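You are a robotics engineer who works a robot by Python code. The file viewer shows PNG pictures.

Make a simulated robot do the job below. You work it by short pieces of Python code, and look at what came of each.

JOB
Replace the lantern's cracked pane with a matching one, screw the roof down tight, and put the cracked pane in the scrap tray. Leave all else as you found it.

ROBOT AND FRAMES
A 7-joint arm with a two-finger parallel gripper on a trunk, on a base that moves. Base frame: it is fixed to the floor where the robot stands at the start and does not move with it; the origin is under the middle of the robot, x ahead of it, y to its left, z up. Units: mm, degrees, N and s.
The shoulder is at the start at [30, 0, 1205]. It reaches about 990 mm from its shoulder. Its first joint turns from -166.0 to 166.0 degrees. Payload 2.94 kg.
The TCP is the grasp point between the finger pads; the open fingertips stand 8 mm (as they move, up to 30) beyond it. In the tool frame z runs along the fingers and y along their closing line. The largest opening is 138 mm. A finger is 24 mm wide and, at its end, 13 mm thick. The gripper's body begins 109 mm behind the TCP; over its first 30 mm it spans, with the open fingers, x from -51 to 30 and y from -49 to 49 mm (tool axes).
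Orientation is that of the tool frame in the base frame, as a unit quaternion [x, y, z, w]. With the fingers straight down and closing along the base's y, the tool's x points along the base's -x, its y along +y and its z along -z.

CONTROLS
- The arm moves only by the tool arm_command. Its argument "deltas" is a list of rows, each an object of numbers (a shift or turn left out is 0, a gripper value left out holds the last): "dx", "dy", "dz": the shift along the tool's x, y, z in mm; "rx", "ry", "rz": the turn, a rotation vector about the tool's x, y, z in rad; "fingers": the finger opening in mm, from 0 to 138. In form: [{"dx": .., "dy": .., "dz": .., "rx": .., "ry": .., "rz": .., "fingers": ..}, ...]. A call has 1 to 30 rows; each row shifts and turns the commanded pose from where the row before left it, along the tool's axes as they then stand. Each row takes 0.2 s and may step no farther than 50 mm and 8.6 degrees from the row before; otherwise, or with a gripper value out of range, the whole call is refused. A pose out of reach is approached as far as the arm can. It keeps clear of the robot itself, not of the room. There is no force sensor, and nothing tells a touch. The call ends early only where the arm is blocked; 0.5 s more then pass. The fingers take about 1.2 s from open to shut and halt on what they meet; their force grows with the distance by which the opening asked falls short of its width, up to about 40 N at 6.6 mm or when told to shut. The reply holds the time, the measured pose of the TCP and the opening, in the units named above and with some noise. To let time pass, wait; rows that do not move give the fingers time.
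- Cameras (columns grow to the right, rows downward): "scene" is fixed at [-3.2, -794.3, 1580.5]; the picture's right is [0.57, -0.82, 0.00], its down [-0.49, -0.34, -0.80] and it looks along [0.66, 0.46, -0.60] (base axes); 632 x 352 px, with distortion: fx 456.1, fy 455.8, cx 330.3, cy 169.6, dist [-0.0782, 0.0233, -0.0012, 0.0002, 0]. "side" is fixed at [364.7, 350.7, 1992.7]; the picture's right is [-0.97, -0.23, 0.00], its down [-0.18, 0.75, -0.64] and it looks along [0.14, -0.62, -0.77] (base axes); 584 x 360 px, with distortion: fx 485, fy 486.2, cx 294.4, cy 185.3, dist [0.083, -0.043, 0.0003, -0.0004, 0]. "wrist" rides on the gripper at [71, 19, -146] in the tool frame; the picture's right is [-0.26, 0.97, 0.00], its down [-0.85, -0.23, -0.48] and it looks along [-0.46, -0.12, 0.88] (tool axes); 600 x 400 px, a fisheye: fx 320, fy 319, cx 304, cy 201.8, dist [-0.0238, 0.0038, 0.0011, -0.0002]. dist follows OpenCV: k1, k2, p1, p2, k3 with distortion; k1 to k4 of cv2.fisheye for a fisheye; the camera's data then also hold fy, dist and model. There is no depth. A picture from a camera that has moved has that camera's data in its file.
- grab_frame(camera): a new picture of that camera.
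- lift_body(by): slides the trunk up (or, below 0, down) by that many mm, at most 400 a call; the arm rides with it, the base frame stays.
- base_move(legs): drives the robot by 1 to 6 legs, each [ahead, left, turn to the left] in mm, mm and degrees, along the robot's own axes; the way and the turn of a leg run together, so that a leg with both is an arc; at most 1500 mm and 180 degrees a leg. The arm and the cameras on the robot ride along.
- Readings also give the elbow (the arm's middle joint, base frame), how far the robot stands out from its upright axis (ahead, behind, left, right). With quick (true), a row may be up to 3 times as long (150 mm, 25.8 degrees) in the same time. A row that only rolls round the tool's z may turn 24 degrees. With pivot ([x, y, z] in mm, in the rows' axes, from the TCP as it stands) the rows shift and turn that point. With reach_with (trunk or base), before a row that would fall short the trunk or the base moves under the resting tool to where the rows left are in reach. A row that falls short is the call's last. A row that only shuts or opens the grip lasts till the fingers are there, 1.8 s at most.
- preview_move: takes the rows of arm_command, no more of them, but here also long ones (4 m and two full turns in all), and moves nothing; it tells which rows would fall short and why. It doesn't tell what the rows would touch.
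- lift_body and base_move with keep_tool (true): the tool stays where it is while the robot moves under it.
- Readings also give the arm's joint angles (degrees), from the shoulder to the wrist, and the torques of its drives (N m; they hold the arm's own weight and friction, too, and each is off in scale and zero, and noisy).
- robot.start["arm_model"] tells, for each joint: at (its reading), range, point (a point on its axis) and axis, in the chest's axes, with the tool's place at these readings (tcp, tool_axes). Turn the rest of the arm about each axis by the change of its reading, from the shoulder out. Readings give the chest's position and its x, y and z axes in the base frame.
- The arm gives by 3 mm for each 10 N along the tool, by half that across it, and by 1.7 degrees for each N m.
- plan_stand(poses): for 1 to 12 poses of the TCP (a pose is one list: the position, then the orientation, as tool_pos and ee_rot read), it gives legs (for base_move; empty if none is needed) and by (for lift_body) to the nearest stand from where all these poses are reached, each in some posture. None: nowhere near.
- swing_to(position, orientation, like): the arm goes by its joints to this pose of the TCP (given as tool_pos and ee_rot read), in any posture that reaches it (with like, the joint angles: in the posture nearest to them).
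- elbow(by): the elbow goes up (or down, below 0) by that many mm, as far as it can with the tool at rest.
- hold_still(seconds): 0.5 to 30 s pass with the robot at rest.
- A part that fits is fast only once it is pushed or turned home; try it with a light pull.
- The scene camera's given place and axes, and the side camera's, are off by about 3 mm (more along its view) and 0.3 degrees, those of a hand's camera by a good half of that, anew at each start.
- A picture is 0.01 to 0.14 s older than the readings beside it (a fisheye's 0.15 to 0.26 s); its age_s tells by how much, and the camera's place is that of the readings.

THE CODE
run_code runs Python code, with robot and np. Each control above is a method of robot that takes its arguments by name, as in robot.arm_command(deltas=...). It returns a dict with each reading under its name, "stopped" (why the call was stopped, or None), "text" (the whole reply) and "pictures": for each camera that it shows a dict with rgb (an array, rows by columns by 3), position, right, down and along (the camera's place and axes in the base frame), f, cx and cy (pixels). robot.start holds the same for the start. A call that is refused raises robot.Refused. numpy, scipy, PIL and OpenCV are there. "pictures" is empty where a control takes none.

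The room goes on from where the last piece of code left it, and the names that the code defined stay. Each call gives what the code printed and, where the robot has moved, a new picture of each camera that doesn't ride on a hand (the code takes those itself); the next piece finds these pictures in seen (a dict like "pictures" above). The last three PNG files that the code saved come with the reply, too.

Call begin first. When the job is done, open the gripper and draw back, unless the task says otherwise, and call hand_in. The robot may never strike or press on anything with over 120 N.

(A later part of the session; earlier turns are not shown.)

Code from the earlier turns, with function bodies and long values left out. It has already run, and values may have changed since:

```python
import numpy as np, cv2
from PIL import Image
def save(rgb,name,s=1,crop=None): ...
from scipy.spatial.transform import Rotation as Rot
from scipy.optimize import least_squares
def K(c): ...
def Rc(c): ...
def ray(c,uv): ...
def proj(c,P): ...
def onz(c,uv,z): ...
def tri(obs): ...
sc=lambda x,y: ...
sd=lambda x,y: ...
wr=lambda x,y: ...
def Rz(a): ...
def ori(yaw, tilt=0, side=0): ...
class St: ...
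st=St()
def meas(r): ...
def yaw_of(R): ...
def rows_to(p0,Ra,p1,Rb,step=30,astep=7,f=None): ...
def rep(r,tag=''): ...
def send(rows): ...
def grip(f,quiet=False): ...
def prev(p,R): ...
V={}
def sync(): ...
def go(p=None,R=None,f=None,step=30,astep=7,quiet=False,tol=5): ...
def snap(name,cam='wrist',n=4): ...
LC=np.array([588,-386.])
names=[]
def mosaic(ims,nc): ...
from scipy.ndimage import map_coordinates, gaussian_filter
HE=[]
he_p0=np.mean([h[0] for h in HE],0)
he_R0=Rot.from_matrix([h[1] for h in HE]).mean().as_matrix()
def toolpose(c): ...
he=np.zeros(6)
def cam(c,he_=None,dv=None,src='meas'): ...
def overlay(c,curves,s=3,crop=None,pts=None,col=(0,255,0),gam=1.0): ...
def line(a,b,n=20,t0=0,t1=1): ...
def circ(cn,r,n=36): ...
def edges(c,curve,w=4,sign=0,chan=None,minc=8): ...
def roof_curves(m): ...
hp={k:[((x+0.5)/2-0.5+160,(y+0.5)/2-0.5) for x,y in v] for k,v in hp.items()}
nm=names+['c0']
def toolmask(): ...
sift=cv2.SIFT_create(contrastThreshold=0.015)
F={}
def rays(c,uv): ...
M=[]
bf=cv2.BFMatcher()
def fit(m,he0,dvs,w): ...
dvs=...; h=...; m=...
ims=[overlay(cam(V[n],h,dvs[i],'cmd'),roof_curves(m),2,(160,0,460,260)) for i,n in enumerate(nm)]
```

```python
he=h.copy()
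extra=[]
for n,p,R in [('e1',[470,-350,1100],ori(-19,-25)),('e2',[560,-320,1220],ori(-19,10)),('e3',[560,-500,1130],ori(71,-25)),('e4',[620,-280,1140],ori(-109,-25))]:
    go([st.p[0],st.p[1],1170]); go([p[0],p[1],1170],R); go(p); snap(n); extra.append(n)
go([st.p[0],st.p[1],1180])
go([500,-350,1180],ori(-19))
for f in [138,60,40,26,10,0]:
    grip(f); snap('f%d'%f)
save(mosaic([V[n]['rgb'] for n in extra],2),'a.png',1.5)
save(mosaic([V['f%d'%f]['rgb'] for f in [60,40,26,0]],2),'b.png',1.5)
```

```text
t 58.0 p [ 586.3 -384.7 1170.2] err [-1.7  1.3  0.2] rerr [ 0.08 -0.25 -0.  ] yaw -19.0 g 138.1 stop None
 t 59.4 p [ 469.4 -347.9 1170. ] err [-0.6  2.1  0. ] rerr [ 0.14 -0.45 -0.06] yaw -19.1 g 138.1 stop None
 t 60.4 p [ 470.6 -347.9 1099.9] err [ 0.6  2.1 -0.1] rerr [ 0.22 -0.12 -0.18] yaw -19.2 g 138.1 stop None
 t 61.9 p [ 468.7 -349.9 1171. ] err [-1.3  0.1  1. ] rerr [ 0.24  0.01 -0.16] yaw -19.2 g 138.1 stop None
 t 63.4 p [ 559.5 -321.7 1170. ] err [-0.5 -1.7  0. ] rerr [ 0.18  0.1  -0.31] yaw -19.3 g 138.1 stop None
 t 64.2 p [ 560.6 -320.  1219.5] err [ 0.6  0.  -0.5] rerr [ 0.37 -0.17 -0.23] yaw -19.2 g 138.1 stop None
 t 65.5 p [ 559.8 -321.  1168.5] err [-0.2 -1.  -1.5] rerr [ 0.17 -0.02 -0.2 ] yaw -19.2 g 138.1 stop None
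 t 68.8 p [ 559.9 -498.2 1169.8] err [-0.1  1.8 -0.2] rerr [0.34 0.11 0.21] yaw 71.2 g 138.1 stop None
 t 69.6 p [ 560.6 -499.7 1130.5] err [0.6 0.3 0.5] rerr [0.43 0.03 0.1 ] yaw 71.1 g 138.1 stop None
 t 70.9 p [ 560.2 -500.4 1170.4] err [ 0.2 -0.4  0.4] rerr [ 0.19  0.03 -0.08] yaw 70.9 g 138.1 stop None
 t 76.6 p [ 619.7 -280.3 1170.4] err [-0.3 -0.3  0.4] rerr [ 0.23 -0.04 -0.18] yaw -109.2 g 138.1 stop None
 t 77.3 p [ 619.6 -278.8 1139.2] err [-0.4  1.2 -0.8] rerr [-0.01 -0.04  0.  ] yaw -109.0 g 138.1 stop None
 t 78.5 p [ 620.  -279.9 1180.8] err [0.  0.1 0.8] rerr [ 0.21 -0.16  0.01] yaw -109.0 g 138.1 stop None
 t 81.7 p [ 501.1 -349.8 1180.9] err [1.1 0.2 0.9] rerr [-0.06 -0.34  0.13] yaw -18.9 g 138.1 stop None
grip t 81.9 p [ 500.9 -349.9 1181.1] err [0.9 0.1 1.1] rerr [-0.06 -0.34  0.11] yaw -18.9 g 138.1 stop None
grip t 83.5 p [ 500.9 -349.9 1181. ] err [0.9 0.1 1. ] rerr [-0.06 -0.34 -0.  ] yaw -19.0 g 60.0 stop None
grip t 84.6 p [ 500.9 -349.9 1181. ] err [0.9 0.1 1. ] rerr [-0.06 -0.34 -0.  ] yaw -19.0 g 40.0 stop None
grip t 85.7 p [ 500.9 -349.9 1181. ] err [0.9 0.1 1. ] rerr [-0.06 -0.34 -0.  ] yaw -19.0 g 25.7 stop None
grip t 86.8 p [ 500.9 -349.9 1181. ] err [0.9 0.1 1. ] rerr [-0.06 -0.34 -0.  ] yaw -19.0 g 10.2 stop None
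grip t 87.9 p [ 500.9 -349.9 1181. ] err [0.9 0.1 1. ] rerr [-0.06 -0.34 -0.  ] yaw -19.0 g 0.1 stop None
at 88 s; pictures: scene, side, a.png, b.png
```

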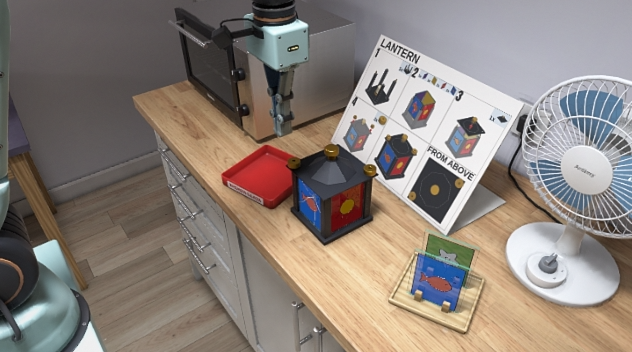

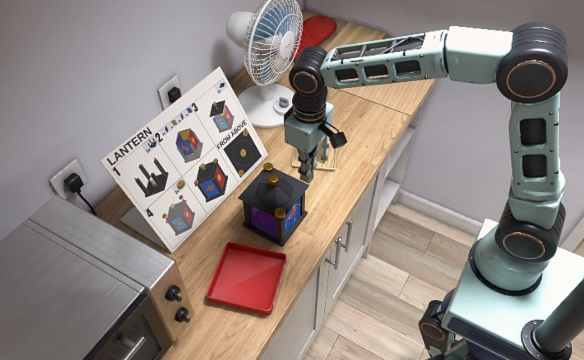

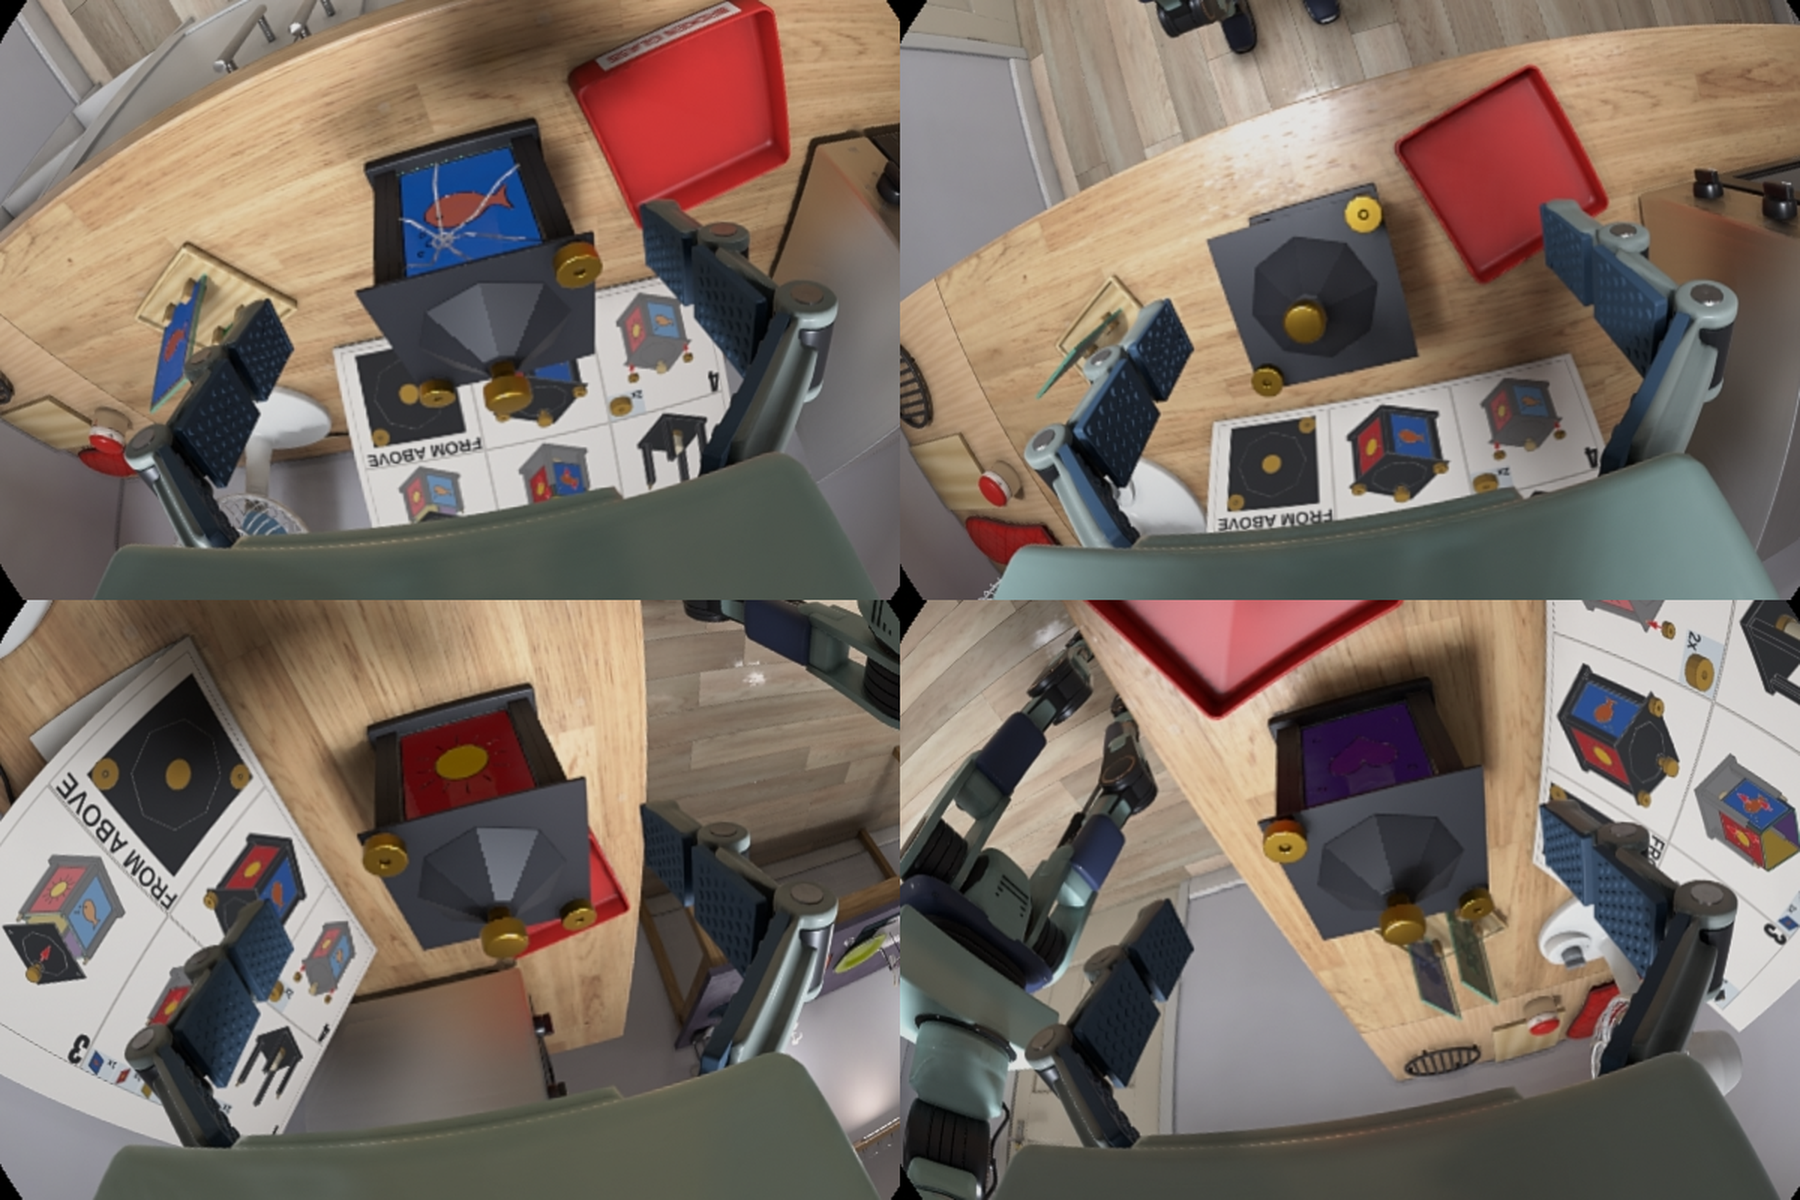

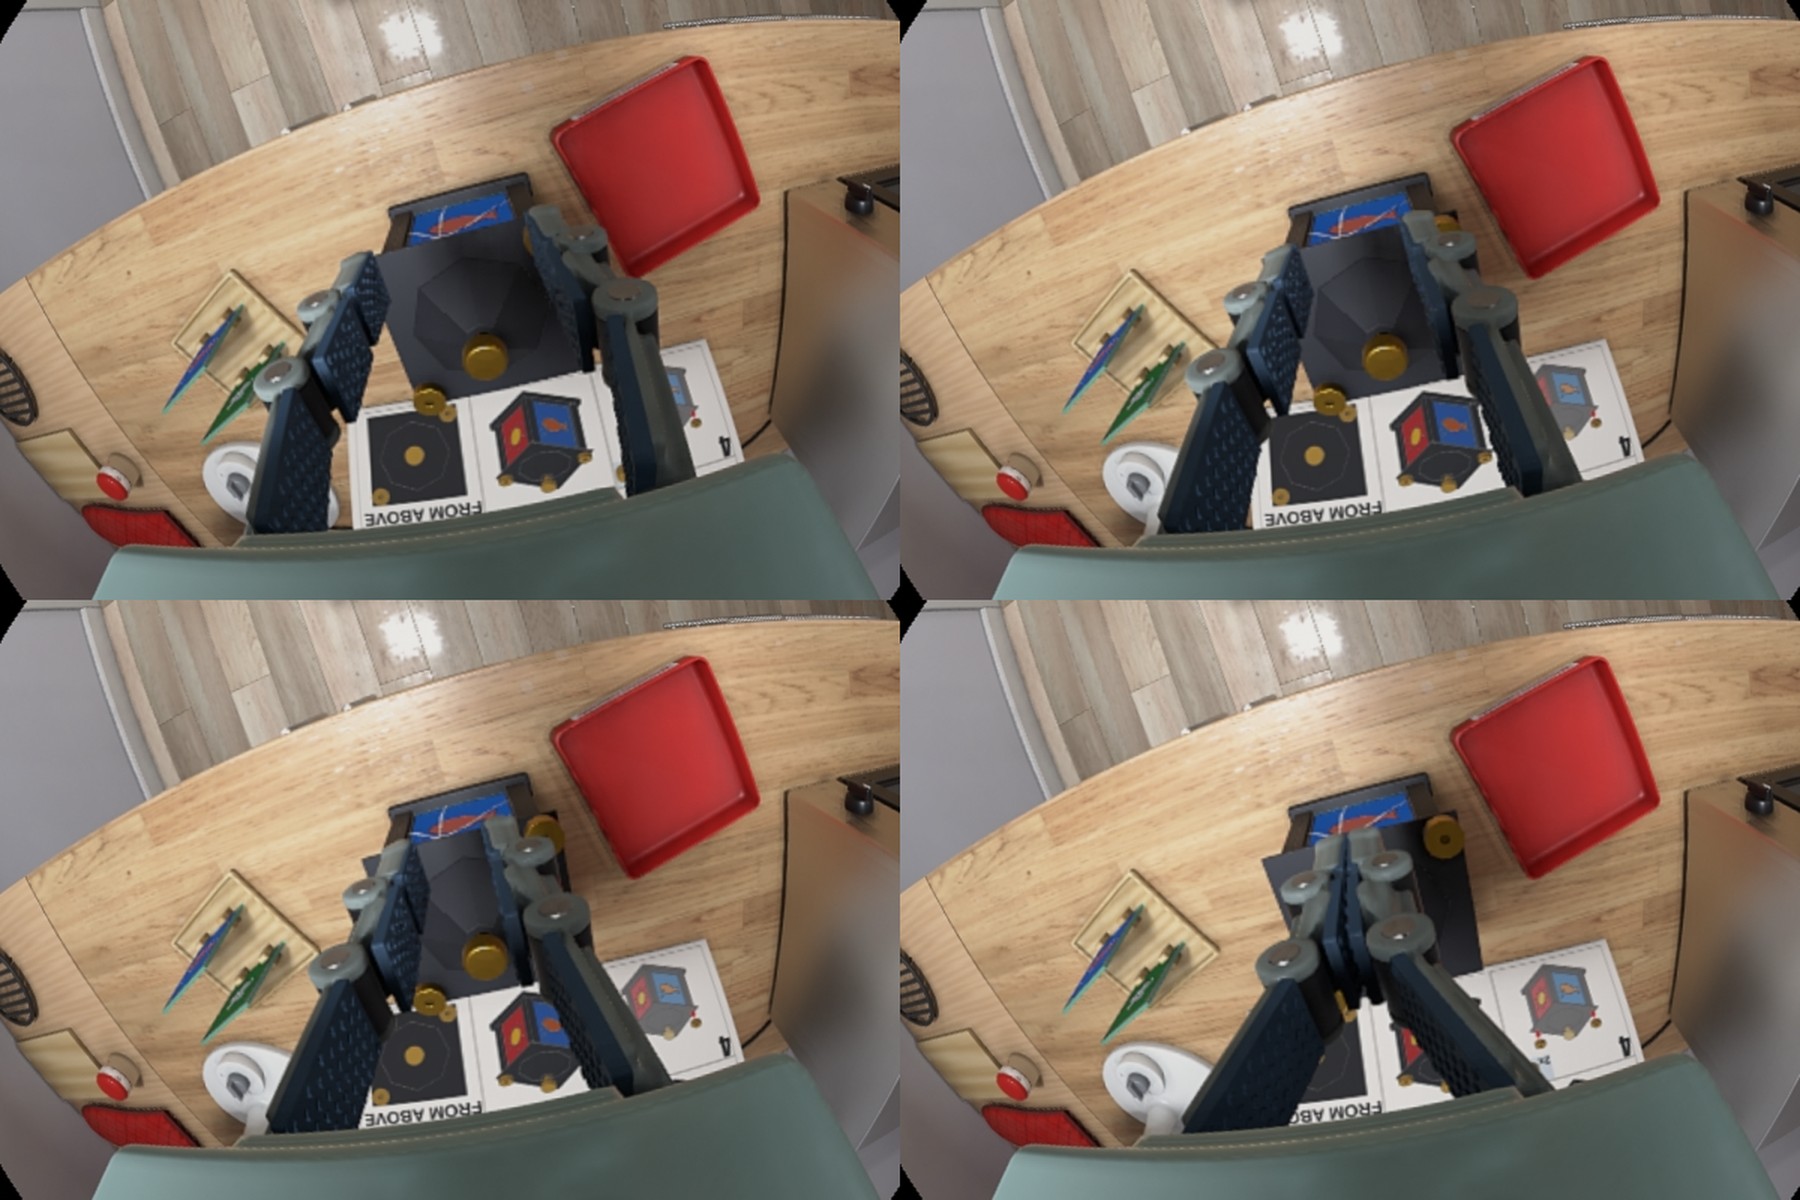

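```python
hp2={'e1':((579,272),(437,397)),'e2':((1363-900,214),(1267-900,381)),'e3':((578,916-600),(385,862-600)),'e4':((1285-900,847-600),(1474-900,909-600))}
for k,v in hp2.items(): hp[k]=[((x+0.5)/1.5-0.5,(y+0.5)/1.5-0.5) for x,y in v]
nm=names+['c0']+extra
for n in extra:
    g=cv2.cvtColor(V[n]['rgb'],cv2.COLOR_RGB2GRAY)
    kp,de=sift.detectAndCompute(g,toolmask()); F[n]=(np.array([k.pt for k in kp])-0.25,de)
M=[]
for i,a in enumerate(nm):
    for j in range(i+1,len(nm)):
        b=nm[j]; mm=[x for x,y in bf.knnMatch(F[a][1],F[b][1],k=2) if x.distance<0.7*y.distance]
        if len(mm)<5: continue
        mm=mm[::max(1,len(mm)//60)]
        ua=F[a][0][[x.queryIdx for x in mm]];ub=F[b][0][[x.trainIdx for x in mm]]
        ca,cb=cam(V[a],src='cmd'),cam(V[b],src='cmd'); da,db=rays(ca,ua),rays(cb,ub)
        t=cb['position']-ca['position'];t/=np.linalg.norm(t)
        nn=np.cross(t,da@Rc(ca)); e=np.sum(nn*(db@Rc(cb)),1)/np.linalg.norm(nn,axis=1)*320
        ok=np.abs(e)<4
        if ok.sum()>=4: M.append((i,j,da[ok],db[ok]))
dvs=np.vstack([dvs,np.zeros((4,6))])
for w_ in (4,2.5): m,h,dvs=fit(m,h,dvs,w_); print(m,h)
for i,n in enumerate(nm):
    c=V[n]; p,R=toolpose(c)
    print(n,dvs[i],'| read',c['tp']-c['cmd_p'],np.degrees(Rot.from_matrix(c['tR']@c['cmd_R'].T).as_rotvec()))
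he=h.copy()
def toolcam(c):
    o=dict(c); Mx=he_R0@Rot.from_rotvec(np.radians(he[3:])).as_matrix()
    o['position']=he_p0+he[:3]; o['right'],o['down'],o['along']=Mx.T; return o
def padc(g,zt,L=25):
    out=[]
    for s in (1,-1):
        y=s*g/2; cs=[[12,y,zt-L],[12,y,zt],[-12,y,zt],[-12,y,zt-L]]
        out+= [line(cs[i],cs[i+1],5) for i in range(3)]
    return out
c=toolcam(V['f138'])
a=overlay(c,padc(138,8),6,(130,180,230,280),gam=0.6);b=overlay(c,padc(138,8),6,(400,115,500,215),gam=0.6)
ims=[a,b]
for f,zt in [(60,27),(40,29),(26,30)]:
    c=toolcam(V['f%d'%f]); 
    ims+=[overlay(c,padc(f,zt),6,(210,140,310,240),gam=0.6),overlay(c,padc(f,zt),6,(300,120,400,220),gam=0.6)]
Image.fromarray(mosaic(ims[:4],2)).save('a.png');Image.fromarray(mosaic(ims[4:],2)).save('b.png')
ims=[overlay(cam(V[n],h,dvs[i],'cmd'),roof_curves(m),3,(190,70,450,320),gam=0.7) for i,n in enumerate(nm) if n in extra]
Image.fromarray(mosaic(ims,2)).save('c.png')
```

```text
cost 1460.8747031872506 4971
[ 590.74 -389.16  -19.09   66.28 1036.62  557.59 -320.86 1049.85  623.85 -457.31 1049.55   13.  ] [ 0.3   0.28 -1.56 -0.07  0.12  0.28]
cost 1422.990856895324 4959
[ 590.77 -389.16  -19.09   66.25 1036.57  557.61 -320.87 1049.77  623.86 -457.3  1049.5    13.  ] [ 0.3   0.28 -1.45 -0.08  0.12  0.29]
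cy-19 [ 0.75 -0.19  0.24 -0.18  0.12 -0.01] | read [0.6 1.2 0.9] [-0.11  0.02 -0.23]
cy-64 [ 0.21 -0.06  0.19 -0.11  0.11 -0.  ] | read [0.4 1.3 0.9] [ 0.1  -0.06 -0.11]
cy-109 [-0.02 -0.07 -0.62  0.06  0.06  0.06] | read [-0.1  1.1 -0.2] [ 0.07 -0.09 -0.12]
cy-154 [-0.13  0.18  0.01  0.1  -0.09  0.04] | read [-0.4  1.   0.1] [ 0.05 -0.22 -0.12]
cy26 [-0.43  0.31  0.49  0.08  0.01 -0.07] | read [-0.6  0.7  1.6] [ 0.16 -0.2  -0.12]
cy71 [-0.59  0.18  0.71  0.12  0.09 -0.07] | read [-0.6  0.9  1.7] [ 0.16 -0.03 -0.12]
cy116 [ 0.11 -0.24  0.18  0.07  0.23 -0.04] | read [1.5 1.2 1.6] [ 0.18  0.29 -0.17]
cy155 [-0.08  0.25 -0.16 -0.04  0.16 -0.  ] | read [-0.1  2.   0.1] [ 0.02  0.11 -0.18]
c0 [ 0.06 -0.04 -0.11 -0.17  0.13 -0.  ] | read [ 0.1  1.  -0.3] [-0.11  0.02 -0.23]
e1 [ 0.64  0.52  0.22  0.11  0.02 -0.06] | read [0.6 2.  0.2] [ 0.22 -0.12 -0.18]
e2 [-0.48 -0.46 -0.47  0.16  0.03 -0.16] | read [ 0.8 -0.2 -0.9] [ 0.28 -0.04 -0.21]
e3 [ 0.29 -0.75  0.24  0.18  0.06  0.08] | read [0.6 0.3 0.9] [0.27 0.06 0.09]
e4 [-0.34  0.37 -0.92  0.13  0.05  0.14] | read [ 1.   0.1 -0.9] [ 0.16 -0.05  0.09]
at 88 s; pictures: a.png, b.png, c.png
```

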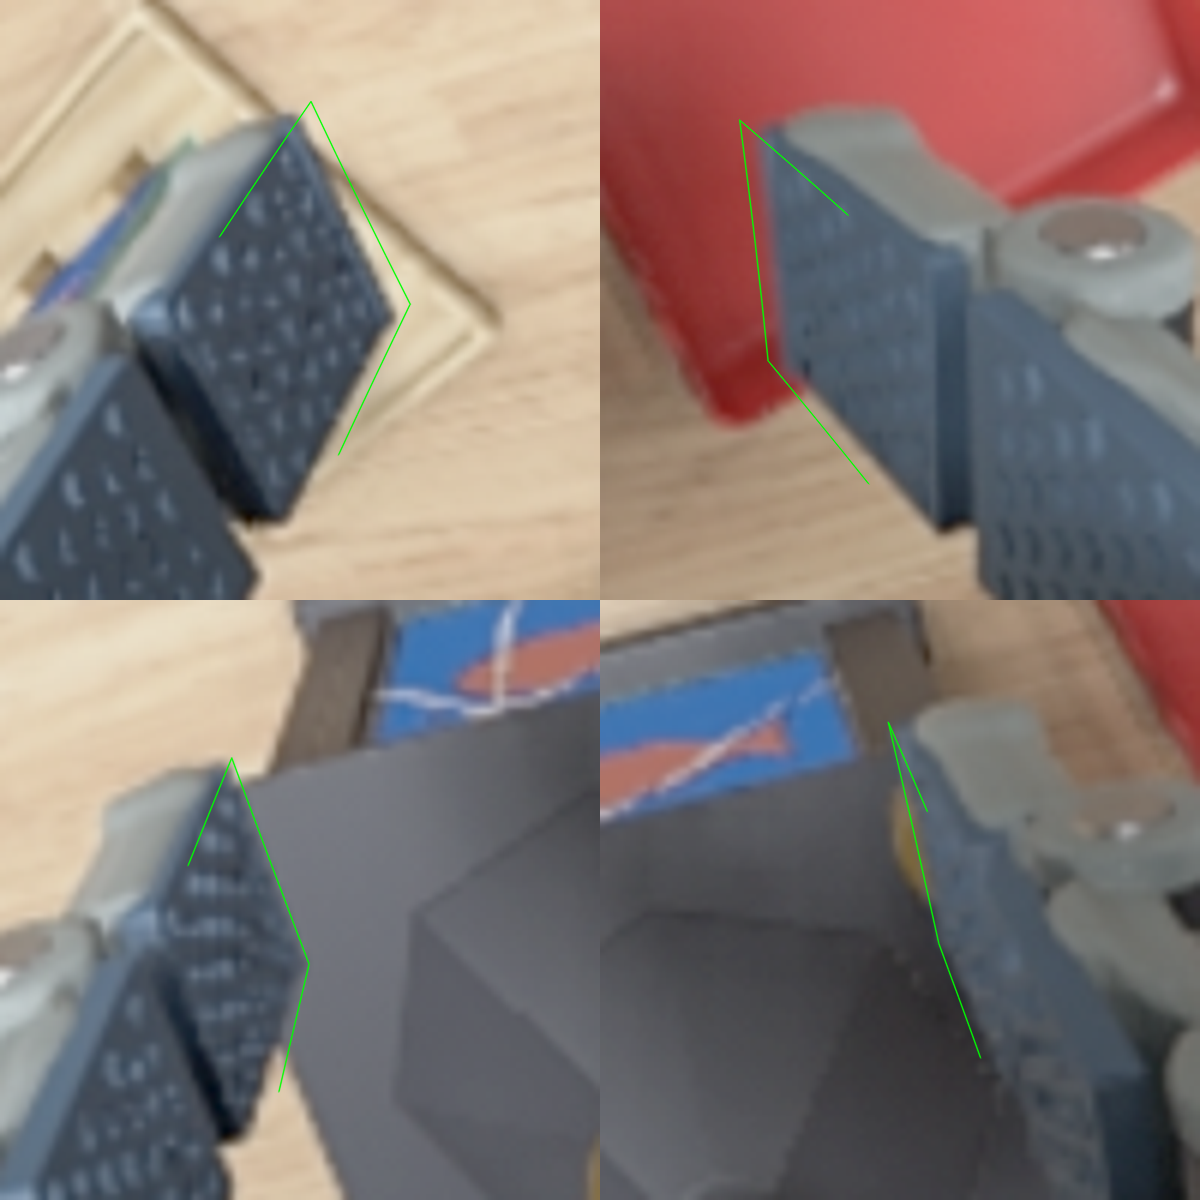

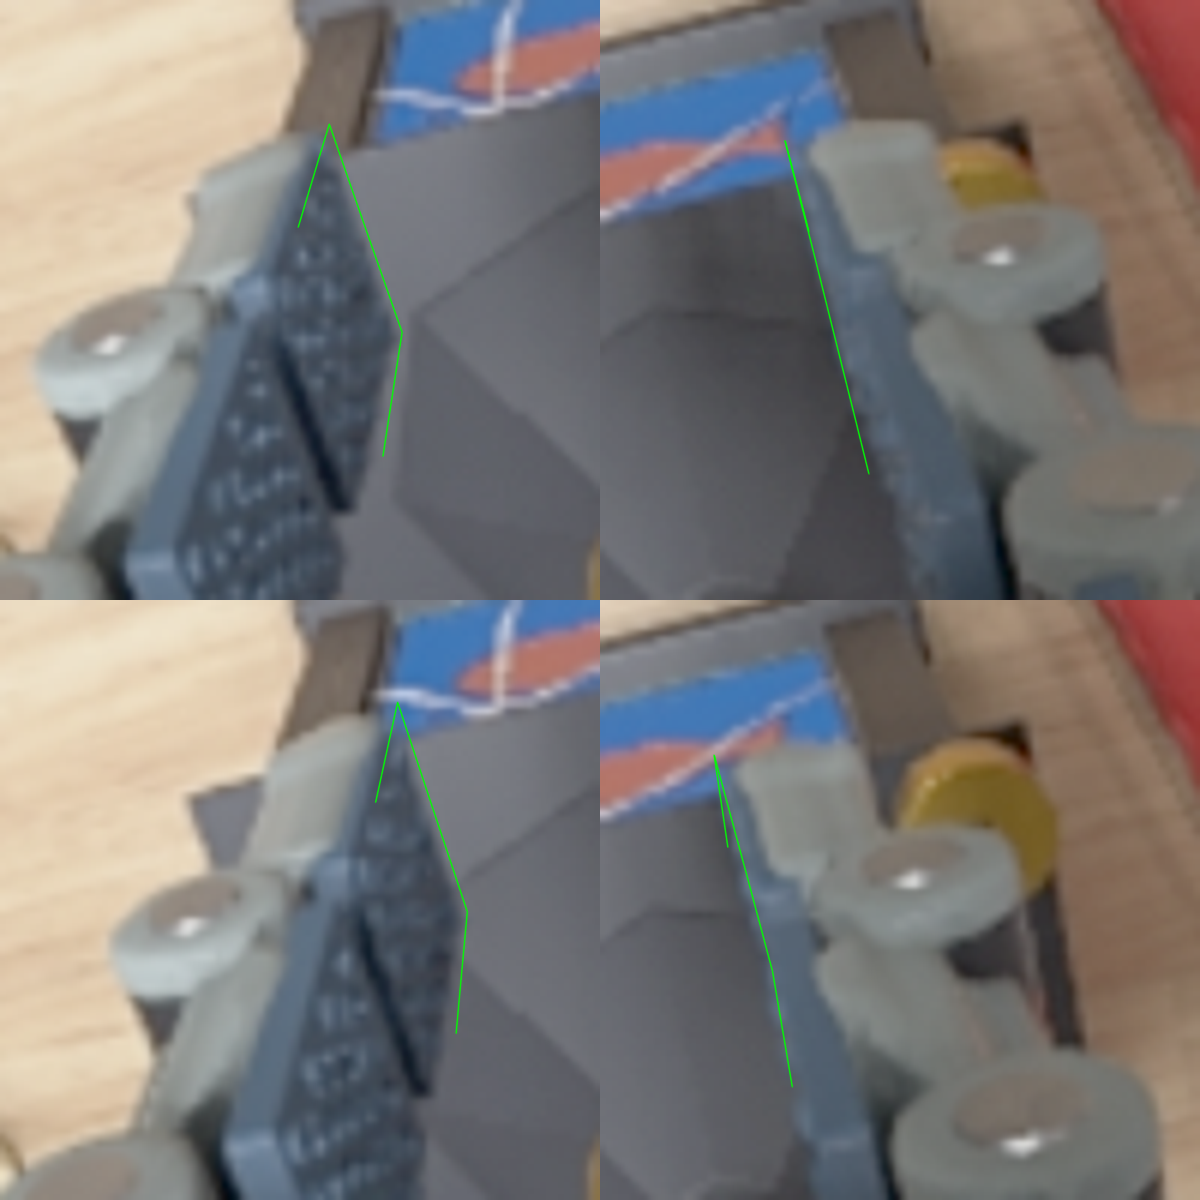

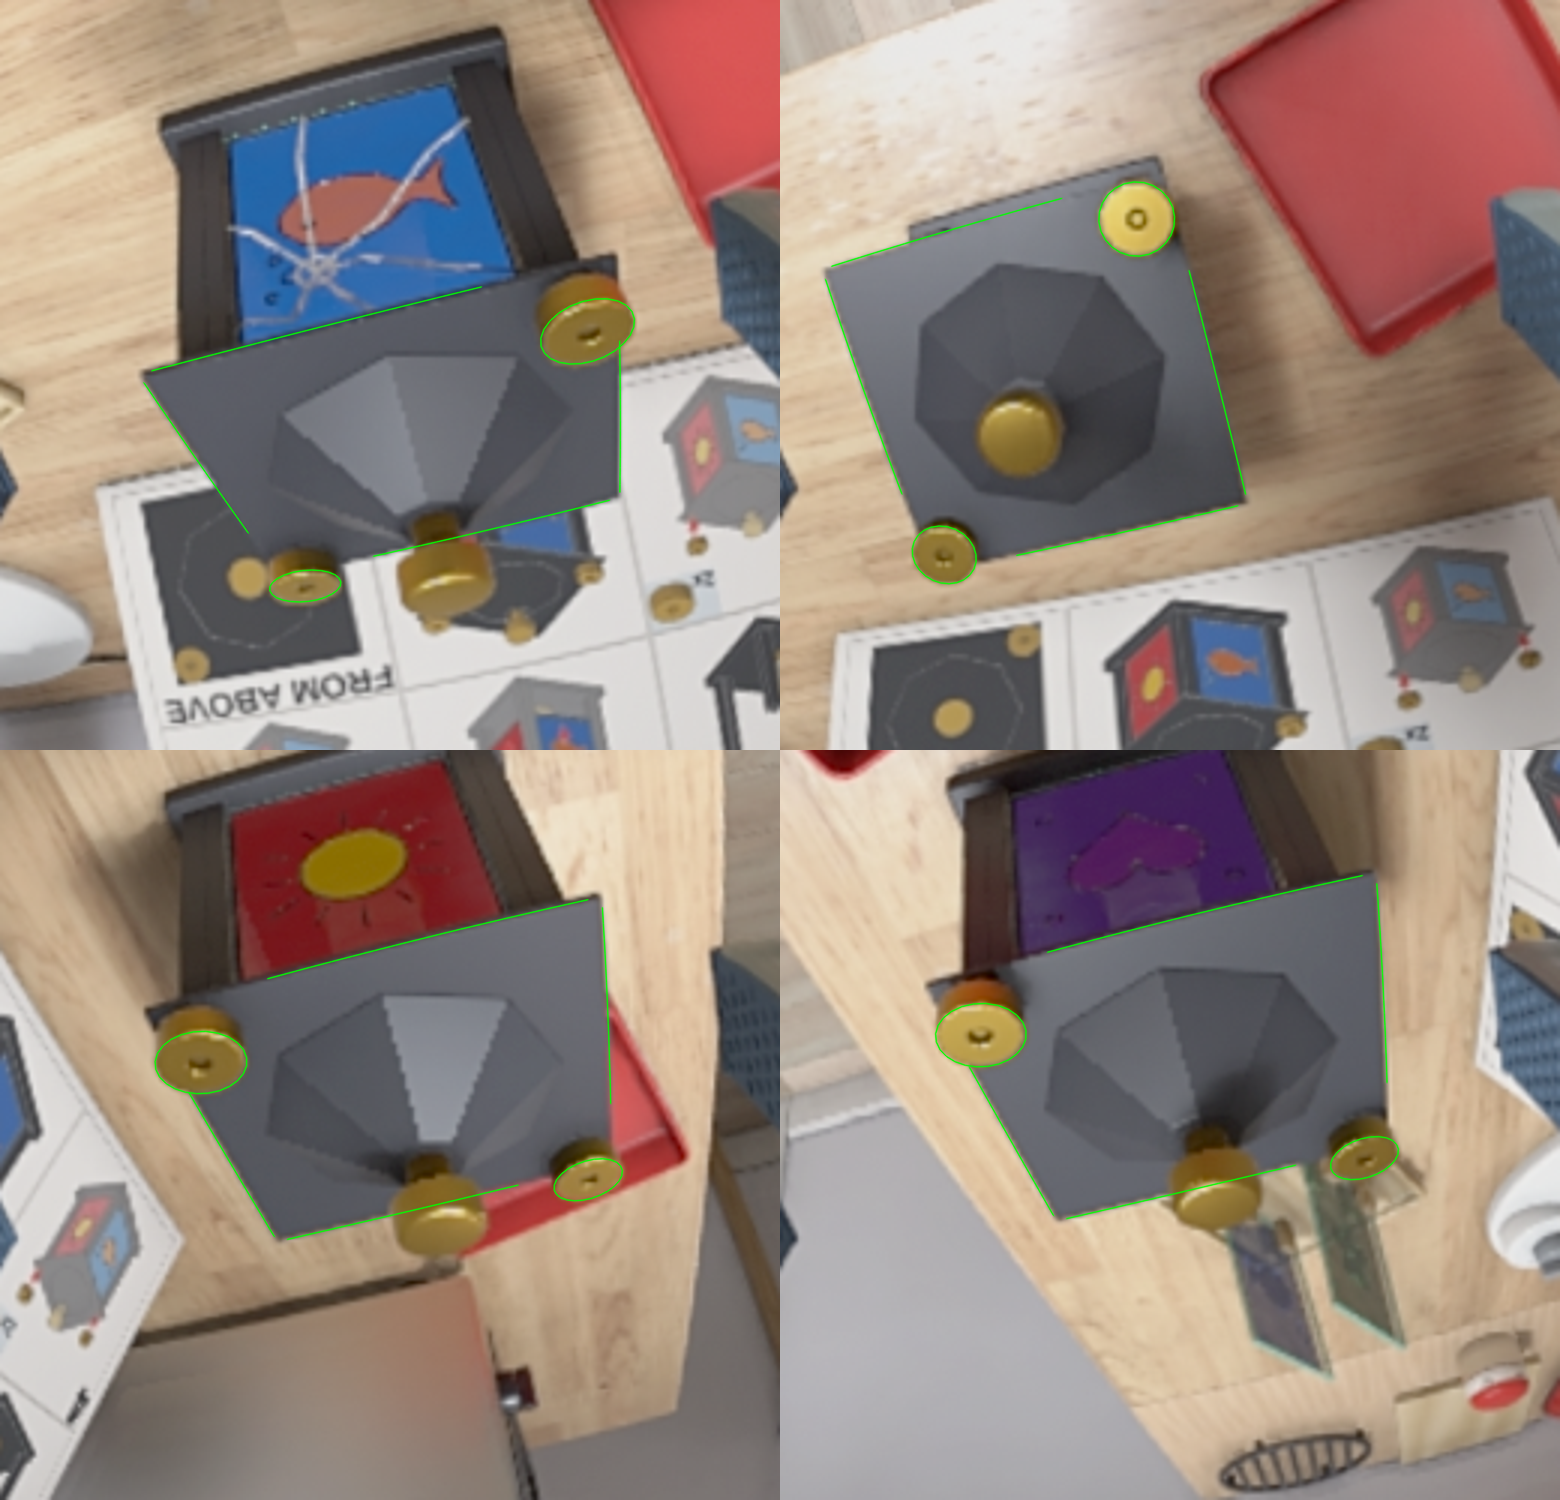

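```python
import pickle
NA=m[5:7].copy(); NB=m[8:10].copy(); L0=m[:3].copy()
c=cam(V['cy-19'],he,dvs[0],'cmd')
for uv in [(250,167),(350,180),(408,262),(165,320),(168,232)]:
    P=onz(c,((uv[0]+.5)/2-.5+160,(uv[1]+.5)/2-.5),1037.5); d=P[:2]-m[:2]; print(np.hypot(*d).round(1),np.degrees(np.arctan2(d[1],d[0])).round(1))
grip(40)
go([*NA,1150],ori(-64.1))
go([*NA,1090])
c=cam(snap('a1'),src='cmd')
Image.fromarray(overlay(c,roof_curves(m),4,(170,50,450,320),gam=0.7)).save('a.png')
def fixed(name):
    o={}
    for k in ('scene','side'):
        C=[robot.grab_frame(camera=k)['pictures'][k] for i in range(4)]
        c=dict(C[-1]); c['rgb']=np.mean([q['rgb'] for q in C],0).round().astype(np.uint8); o[k]=c; V[name+'_'+k]=c
    return o
def fx_show(o,fn='b.png',s=6):
    a=overlay(o['scene'],[],s,(270,120,400,250));b=overlay(o['side'],[],s,(215,130,345,260))
    Image.fromarray(np.hstack([a,b])).save(fn)
fx_show(fixed('a1'))
print(st.last['text'])
```

```text
49.2 159.5
49.6 115.9
49.3 69.4
48.4 -109.7
49.3 -153.1
grip t 89.2 p [ 500.9 -349.9 1181. ] err [0.9 0.1 1. ] rerr [-0.06 -0.34 -0.  ] yaw -19.0 g 39.9 stop None
 t 91.1 p [ 557.4 -320.4 1150.8] err [-0.21  0.47  0.8 ] rerr [0.09 0.35 0.19] yaw -63.9 g 39.9 stop None
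 t 92.0 p [ 557.9 -321.6 1090.4] err [ 0.29 -0.73  0.4 ] rerr [-0.01  0.41  0.25] yaw -63.9 g 39.9 stop None
t: 92.0
tool_pos: [557.9, -321.6, 1090.4]
ee_rot: [0.529, 0.849, -0.002, -0.003]
grip_width: 39.9
joint angles: [-8.8, 27.6, 5.4, 93.0, -2.9, 59.9, 62.1]
joint torques: [1.12, -17.87, 1.29, -7.26, -0.04, -0.01, -0.03]
elbow: [238.3, -309.9, 1509.1]
joints allow a turn about the tool's z of: [160.0, -280.0]
trunk travel left (down, up): [-427.0, 27.0]
robot x, y, heading: [18.7, -276.9, -16.7]
stands out: [587.0, 283.0, 283.0, 283.0]
chest position: [17.0, -276.0, 1207.2]
chest axes: [[0.9575, -0.2885, 0.0001], [0.2885, 0.9575, 0.0], [-0.0001, 0.0, 1.0]]
at 92 s; pictures: scene, side, a.png, b.png
```

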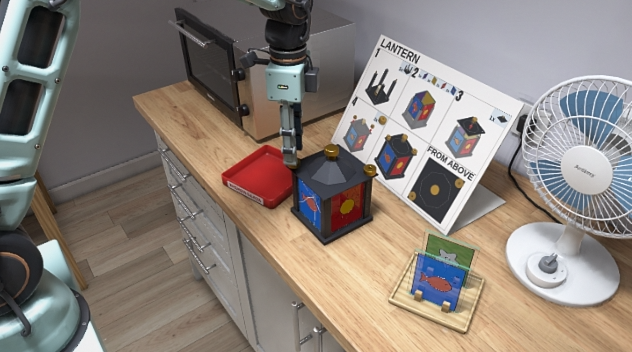

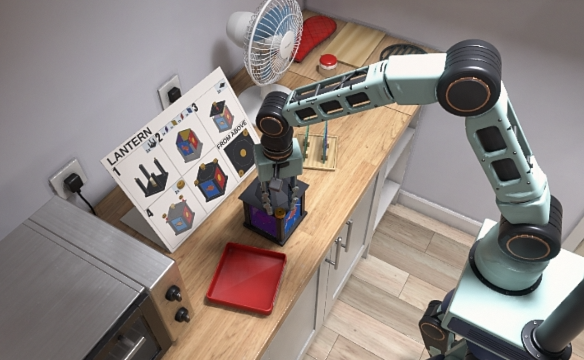

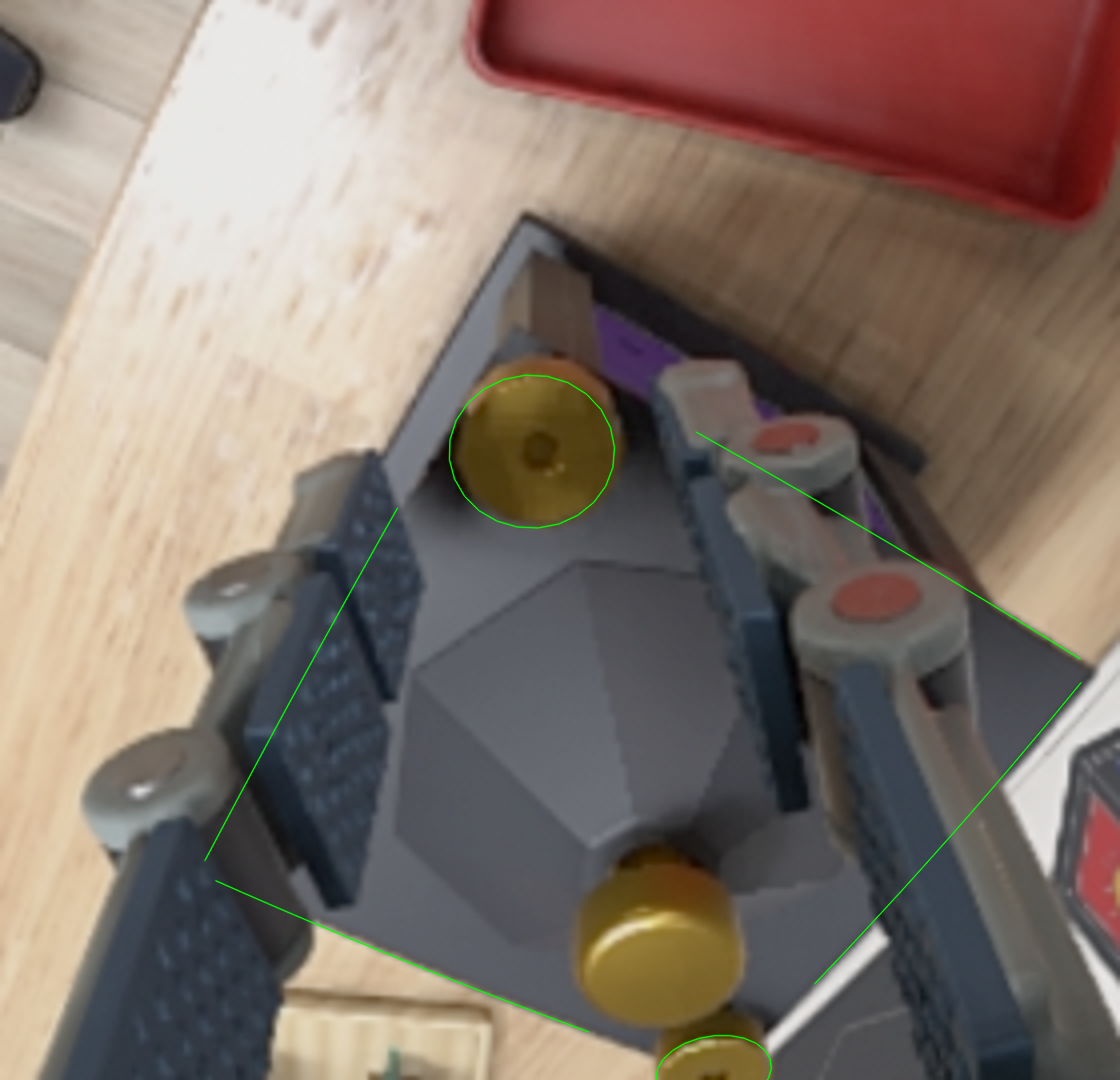

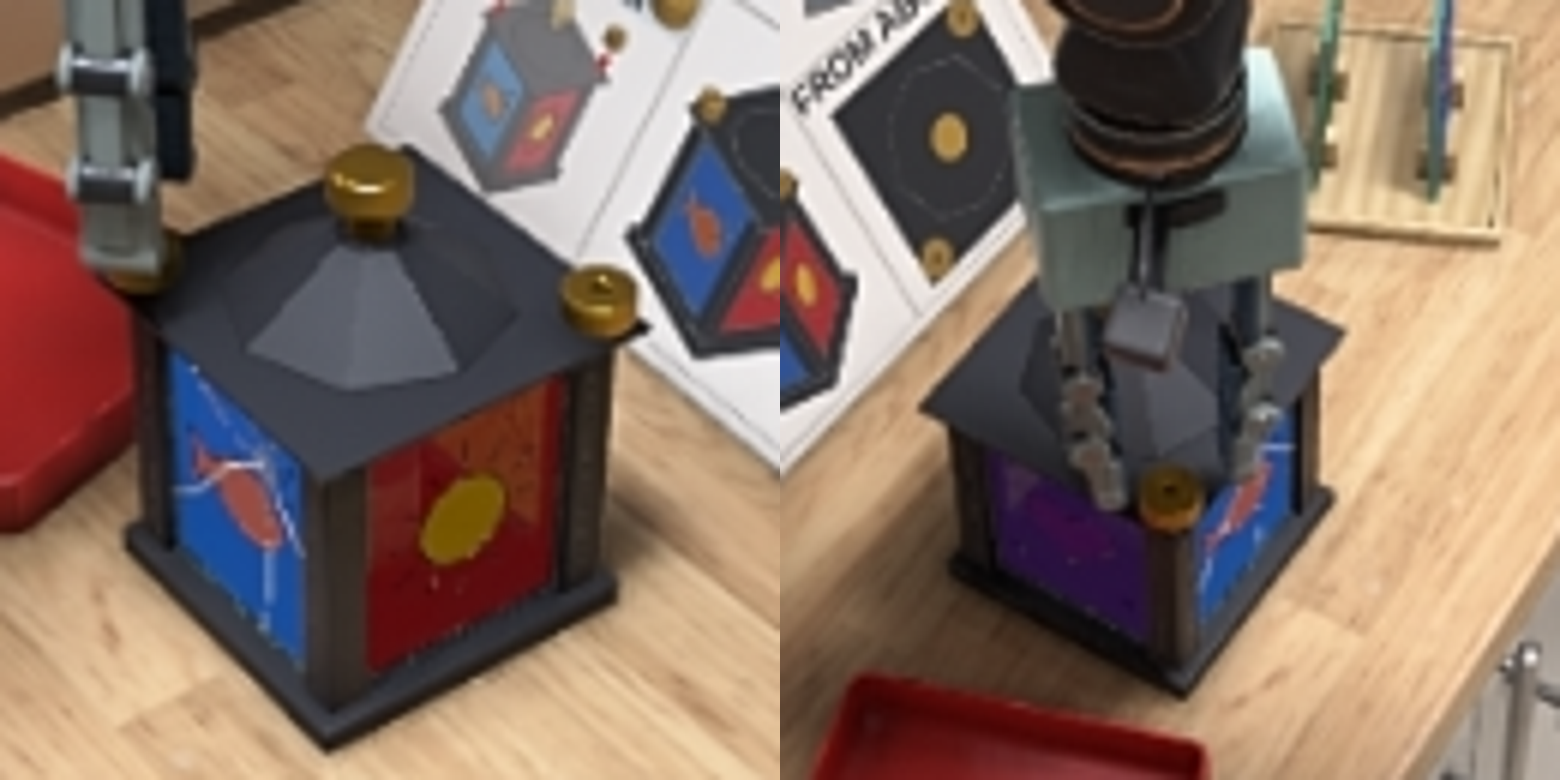

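```python
def rectify(c,origin,ex,ey,half=(25,25),s=12,gam=0.7,grid=5,circles=()):
    nx,ny=int(2*half[0]*s),int(2*half[1]*s)
    X,Y=np.meshgrid((np.arange(nx)+.5)/s-half[0],(np.arange(ny)+.5)/s-half[1])
    P=np.array(origin,float)+X.reshape(-1,1)*np.array(ex,float)+Y.reshape(-1,1)*np.array(ey,float)
    uv=proj(c,P).astype(np.float32).reshape(ny,nx,2)
    im=cv2.remap(c['rgb'],uv[...,0],uv[...,1],cv2.INTER_CUBIC)
    im=(255*(im/255.)**gam).astype(np.uint8)
    ov=im.copy()
    if grid:
        for g in np.arange(-(half[0]//grid)*grid,half[0],grid): cv2.line(ov,(int((g+half[0])*s),0),(int((g+half[0])*s),ny if g==0 else 10),(0,255,0),1)
        for g in np.arange(-(half[1]//grid)*grid,half[1],grid): cv2.line(ov,(0,int((g+half[1])*s)),(nx if g==0 else 10,int((g+half[1])*s)),(0,255,0),1)
    for r in circles: cv2.circle(ov,(nx//2,ny//2),int(r*s),(0,255,0),1,cv2.LINE_AA)
    return cv2.addWeighted(ov,0.6,im,0.4,0)
def toolrect(c,zt,**k):
    # picture right = tool +y, picture down = tool -x
    return rectify(toolcam(c),[0,0,zt],[0,1,0],[-1,0,0],**k)
go([NA[0],NA[1],1076],step=10)
go([NA[0],NA[1],1069],step=4)
c=snap('a2')
a=toolrect(c,1069-1049.7,circles=(13,3),half=(30,30))
b=overlay(fixed('a2')['side'],[],12,(250,180,310,240),gam=0.7)
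Image.fromarray(np.hstack([a,b])).save('a.png')
print(st.last['joint torques'])
```

```text
t 93.3 p [ 555.7 -321.7 1076.7] err [-1.91 -0.83  0.7 ] rerr [-0.17  0.38  0.25] yaw -63.9 g 39.9 stop None
 t 94.0 p [ 556.7 -321.  1068.1] err [-0.91 -0.13 -0.9 ] rerr [-0.01  0.41  0.25] yaw -63.9 g 39.9 stop None
[1.04, -17.73, 0.99, -7.54, -0.09, 0.04, -0.08]
at 95 s; pictures: scene, side, a.png
```

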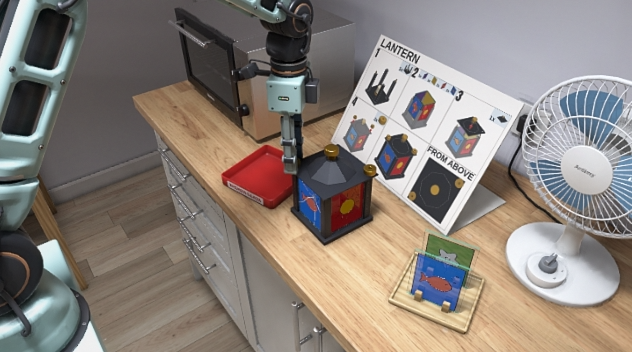

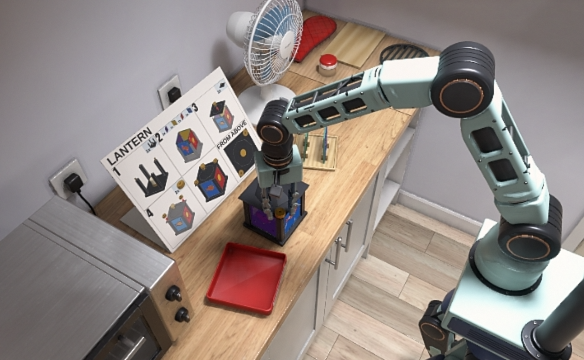

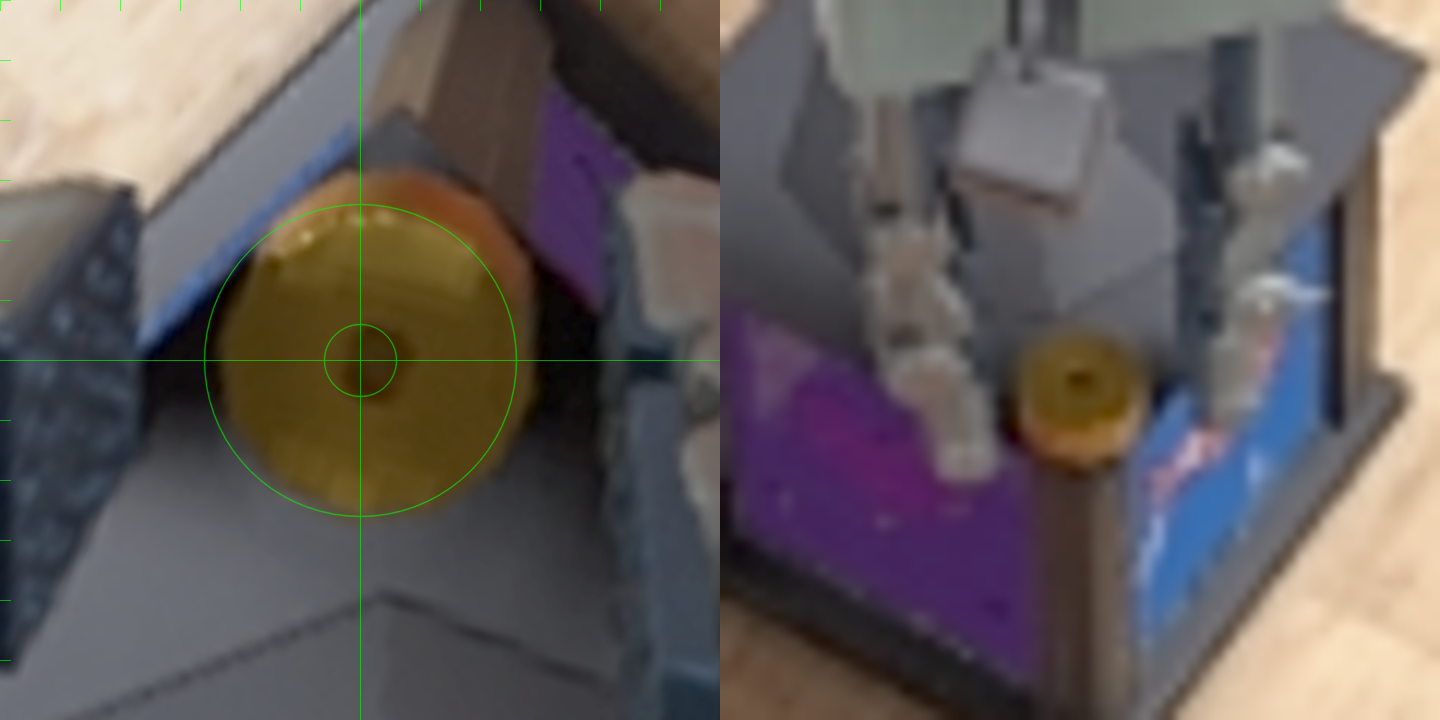

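```python
go([NA[0]+0.8,NA[1]+0.2,1069])
grip(15); 
c=snap('a3'); print(c['g'])
a=toolrect(c,1069-1049.7,circles=(13,3),half=(30,30))
for y in (-59,-54,-49,-44):
    r=go(R=ori(y),astep=2.5); print(r['joint torques'])
c=snap('a4')
b=toolrect(c,1069-1049.7,circles=(13,3),half=(30,30))
Image.fromarray(np.hstack([a,b])).save('a.png')
Image.fromarray(overlay(cam(c,src='cmd'),roof_curves(m),3,(150,50,470,330),gam=0.7)).save('b.png')
```

```text
t 95.1 p [ 558.3 -321.1 1068.5] err [-0.11 -0.43 -0.5 ] rerr [-0.13  0.22  0.25] yaw -63.9 g 39.9 stop None
grip t 95.9 p [ 558.  -321.1 1068.4] err [-0.41 -0.43 -0.6 ] rerr [-0.17  0.38  0.25] yaw -63.9 g 25.9 stop None
25.9
 t 97.3 p [ 557.9 -321.1 1068.3] err [-0.51 -0.43 -0.7 ] rerr [ 0.01  0.26 -0.18] yaw -59.2 g 25.9 stop None
[1.53, -17.39, 1.38, -7.64, -0.23, -0.01, -0.15]
 t 98.1 p [ 557.9 -321.1 1068.3] err [-0.51 -0.43 -0.7 ] rerr [-0.15  0.21 -0.  ] yaw -54.0 g 25.9 stop None
[1.47, -17.25, 1.93, -7.66, -0.09, 0.03, -0.16]
 t 98.7 p [ 557.9 -321.1 1068.4] err [-0.51 -0.43 -0.6 ] rerr [ 0.1   0.21 -0.18] yaw -49.2 g 25.9 stop None
[1.82, -17.33, 1.6, -7.21, -0.08, 0.09, -0.13]
 t 99.6 p [ 557.9 -321.1 1068.4] err [-0.51 -0.43 -0.6 ] rerr [0.02 0.36 0.1 ] yaw -43.9 g 25.9 stop None
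[1.96, -17.51, 1.39, -8.29, -0.27, -0.11, -0.11]
at 100 s; pictures: scene, side, a.png, b.png
```

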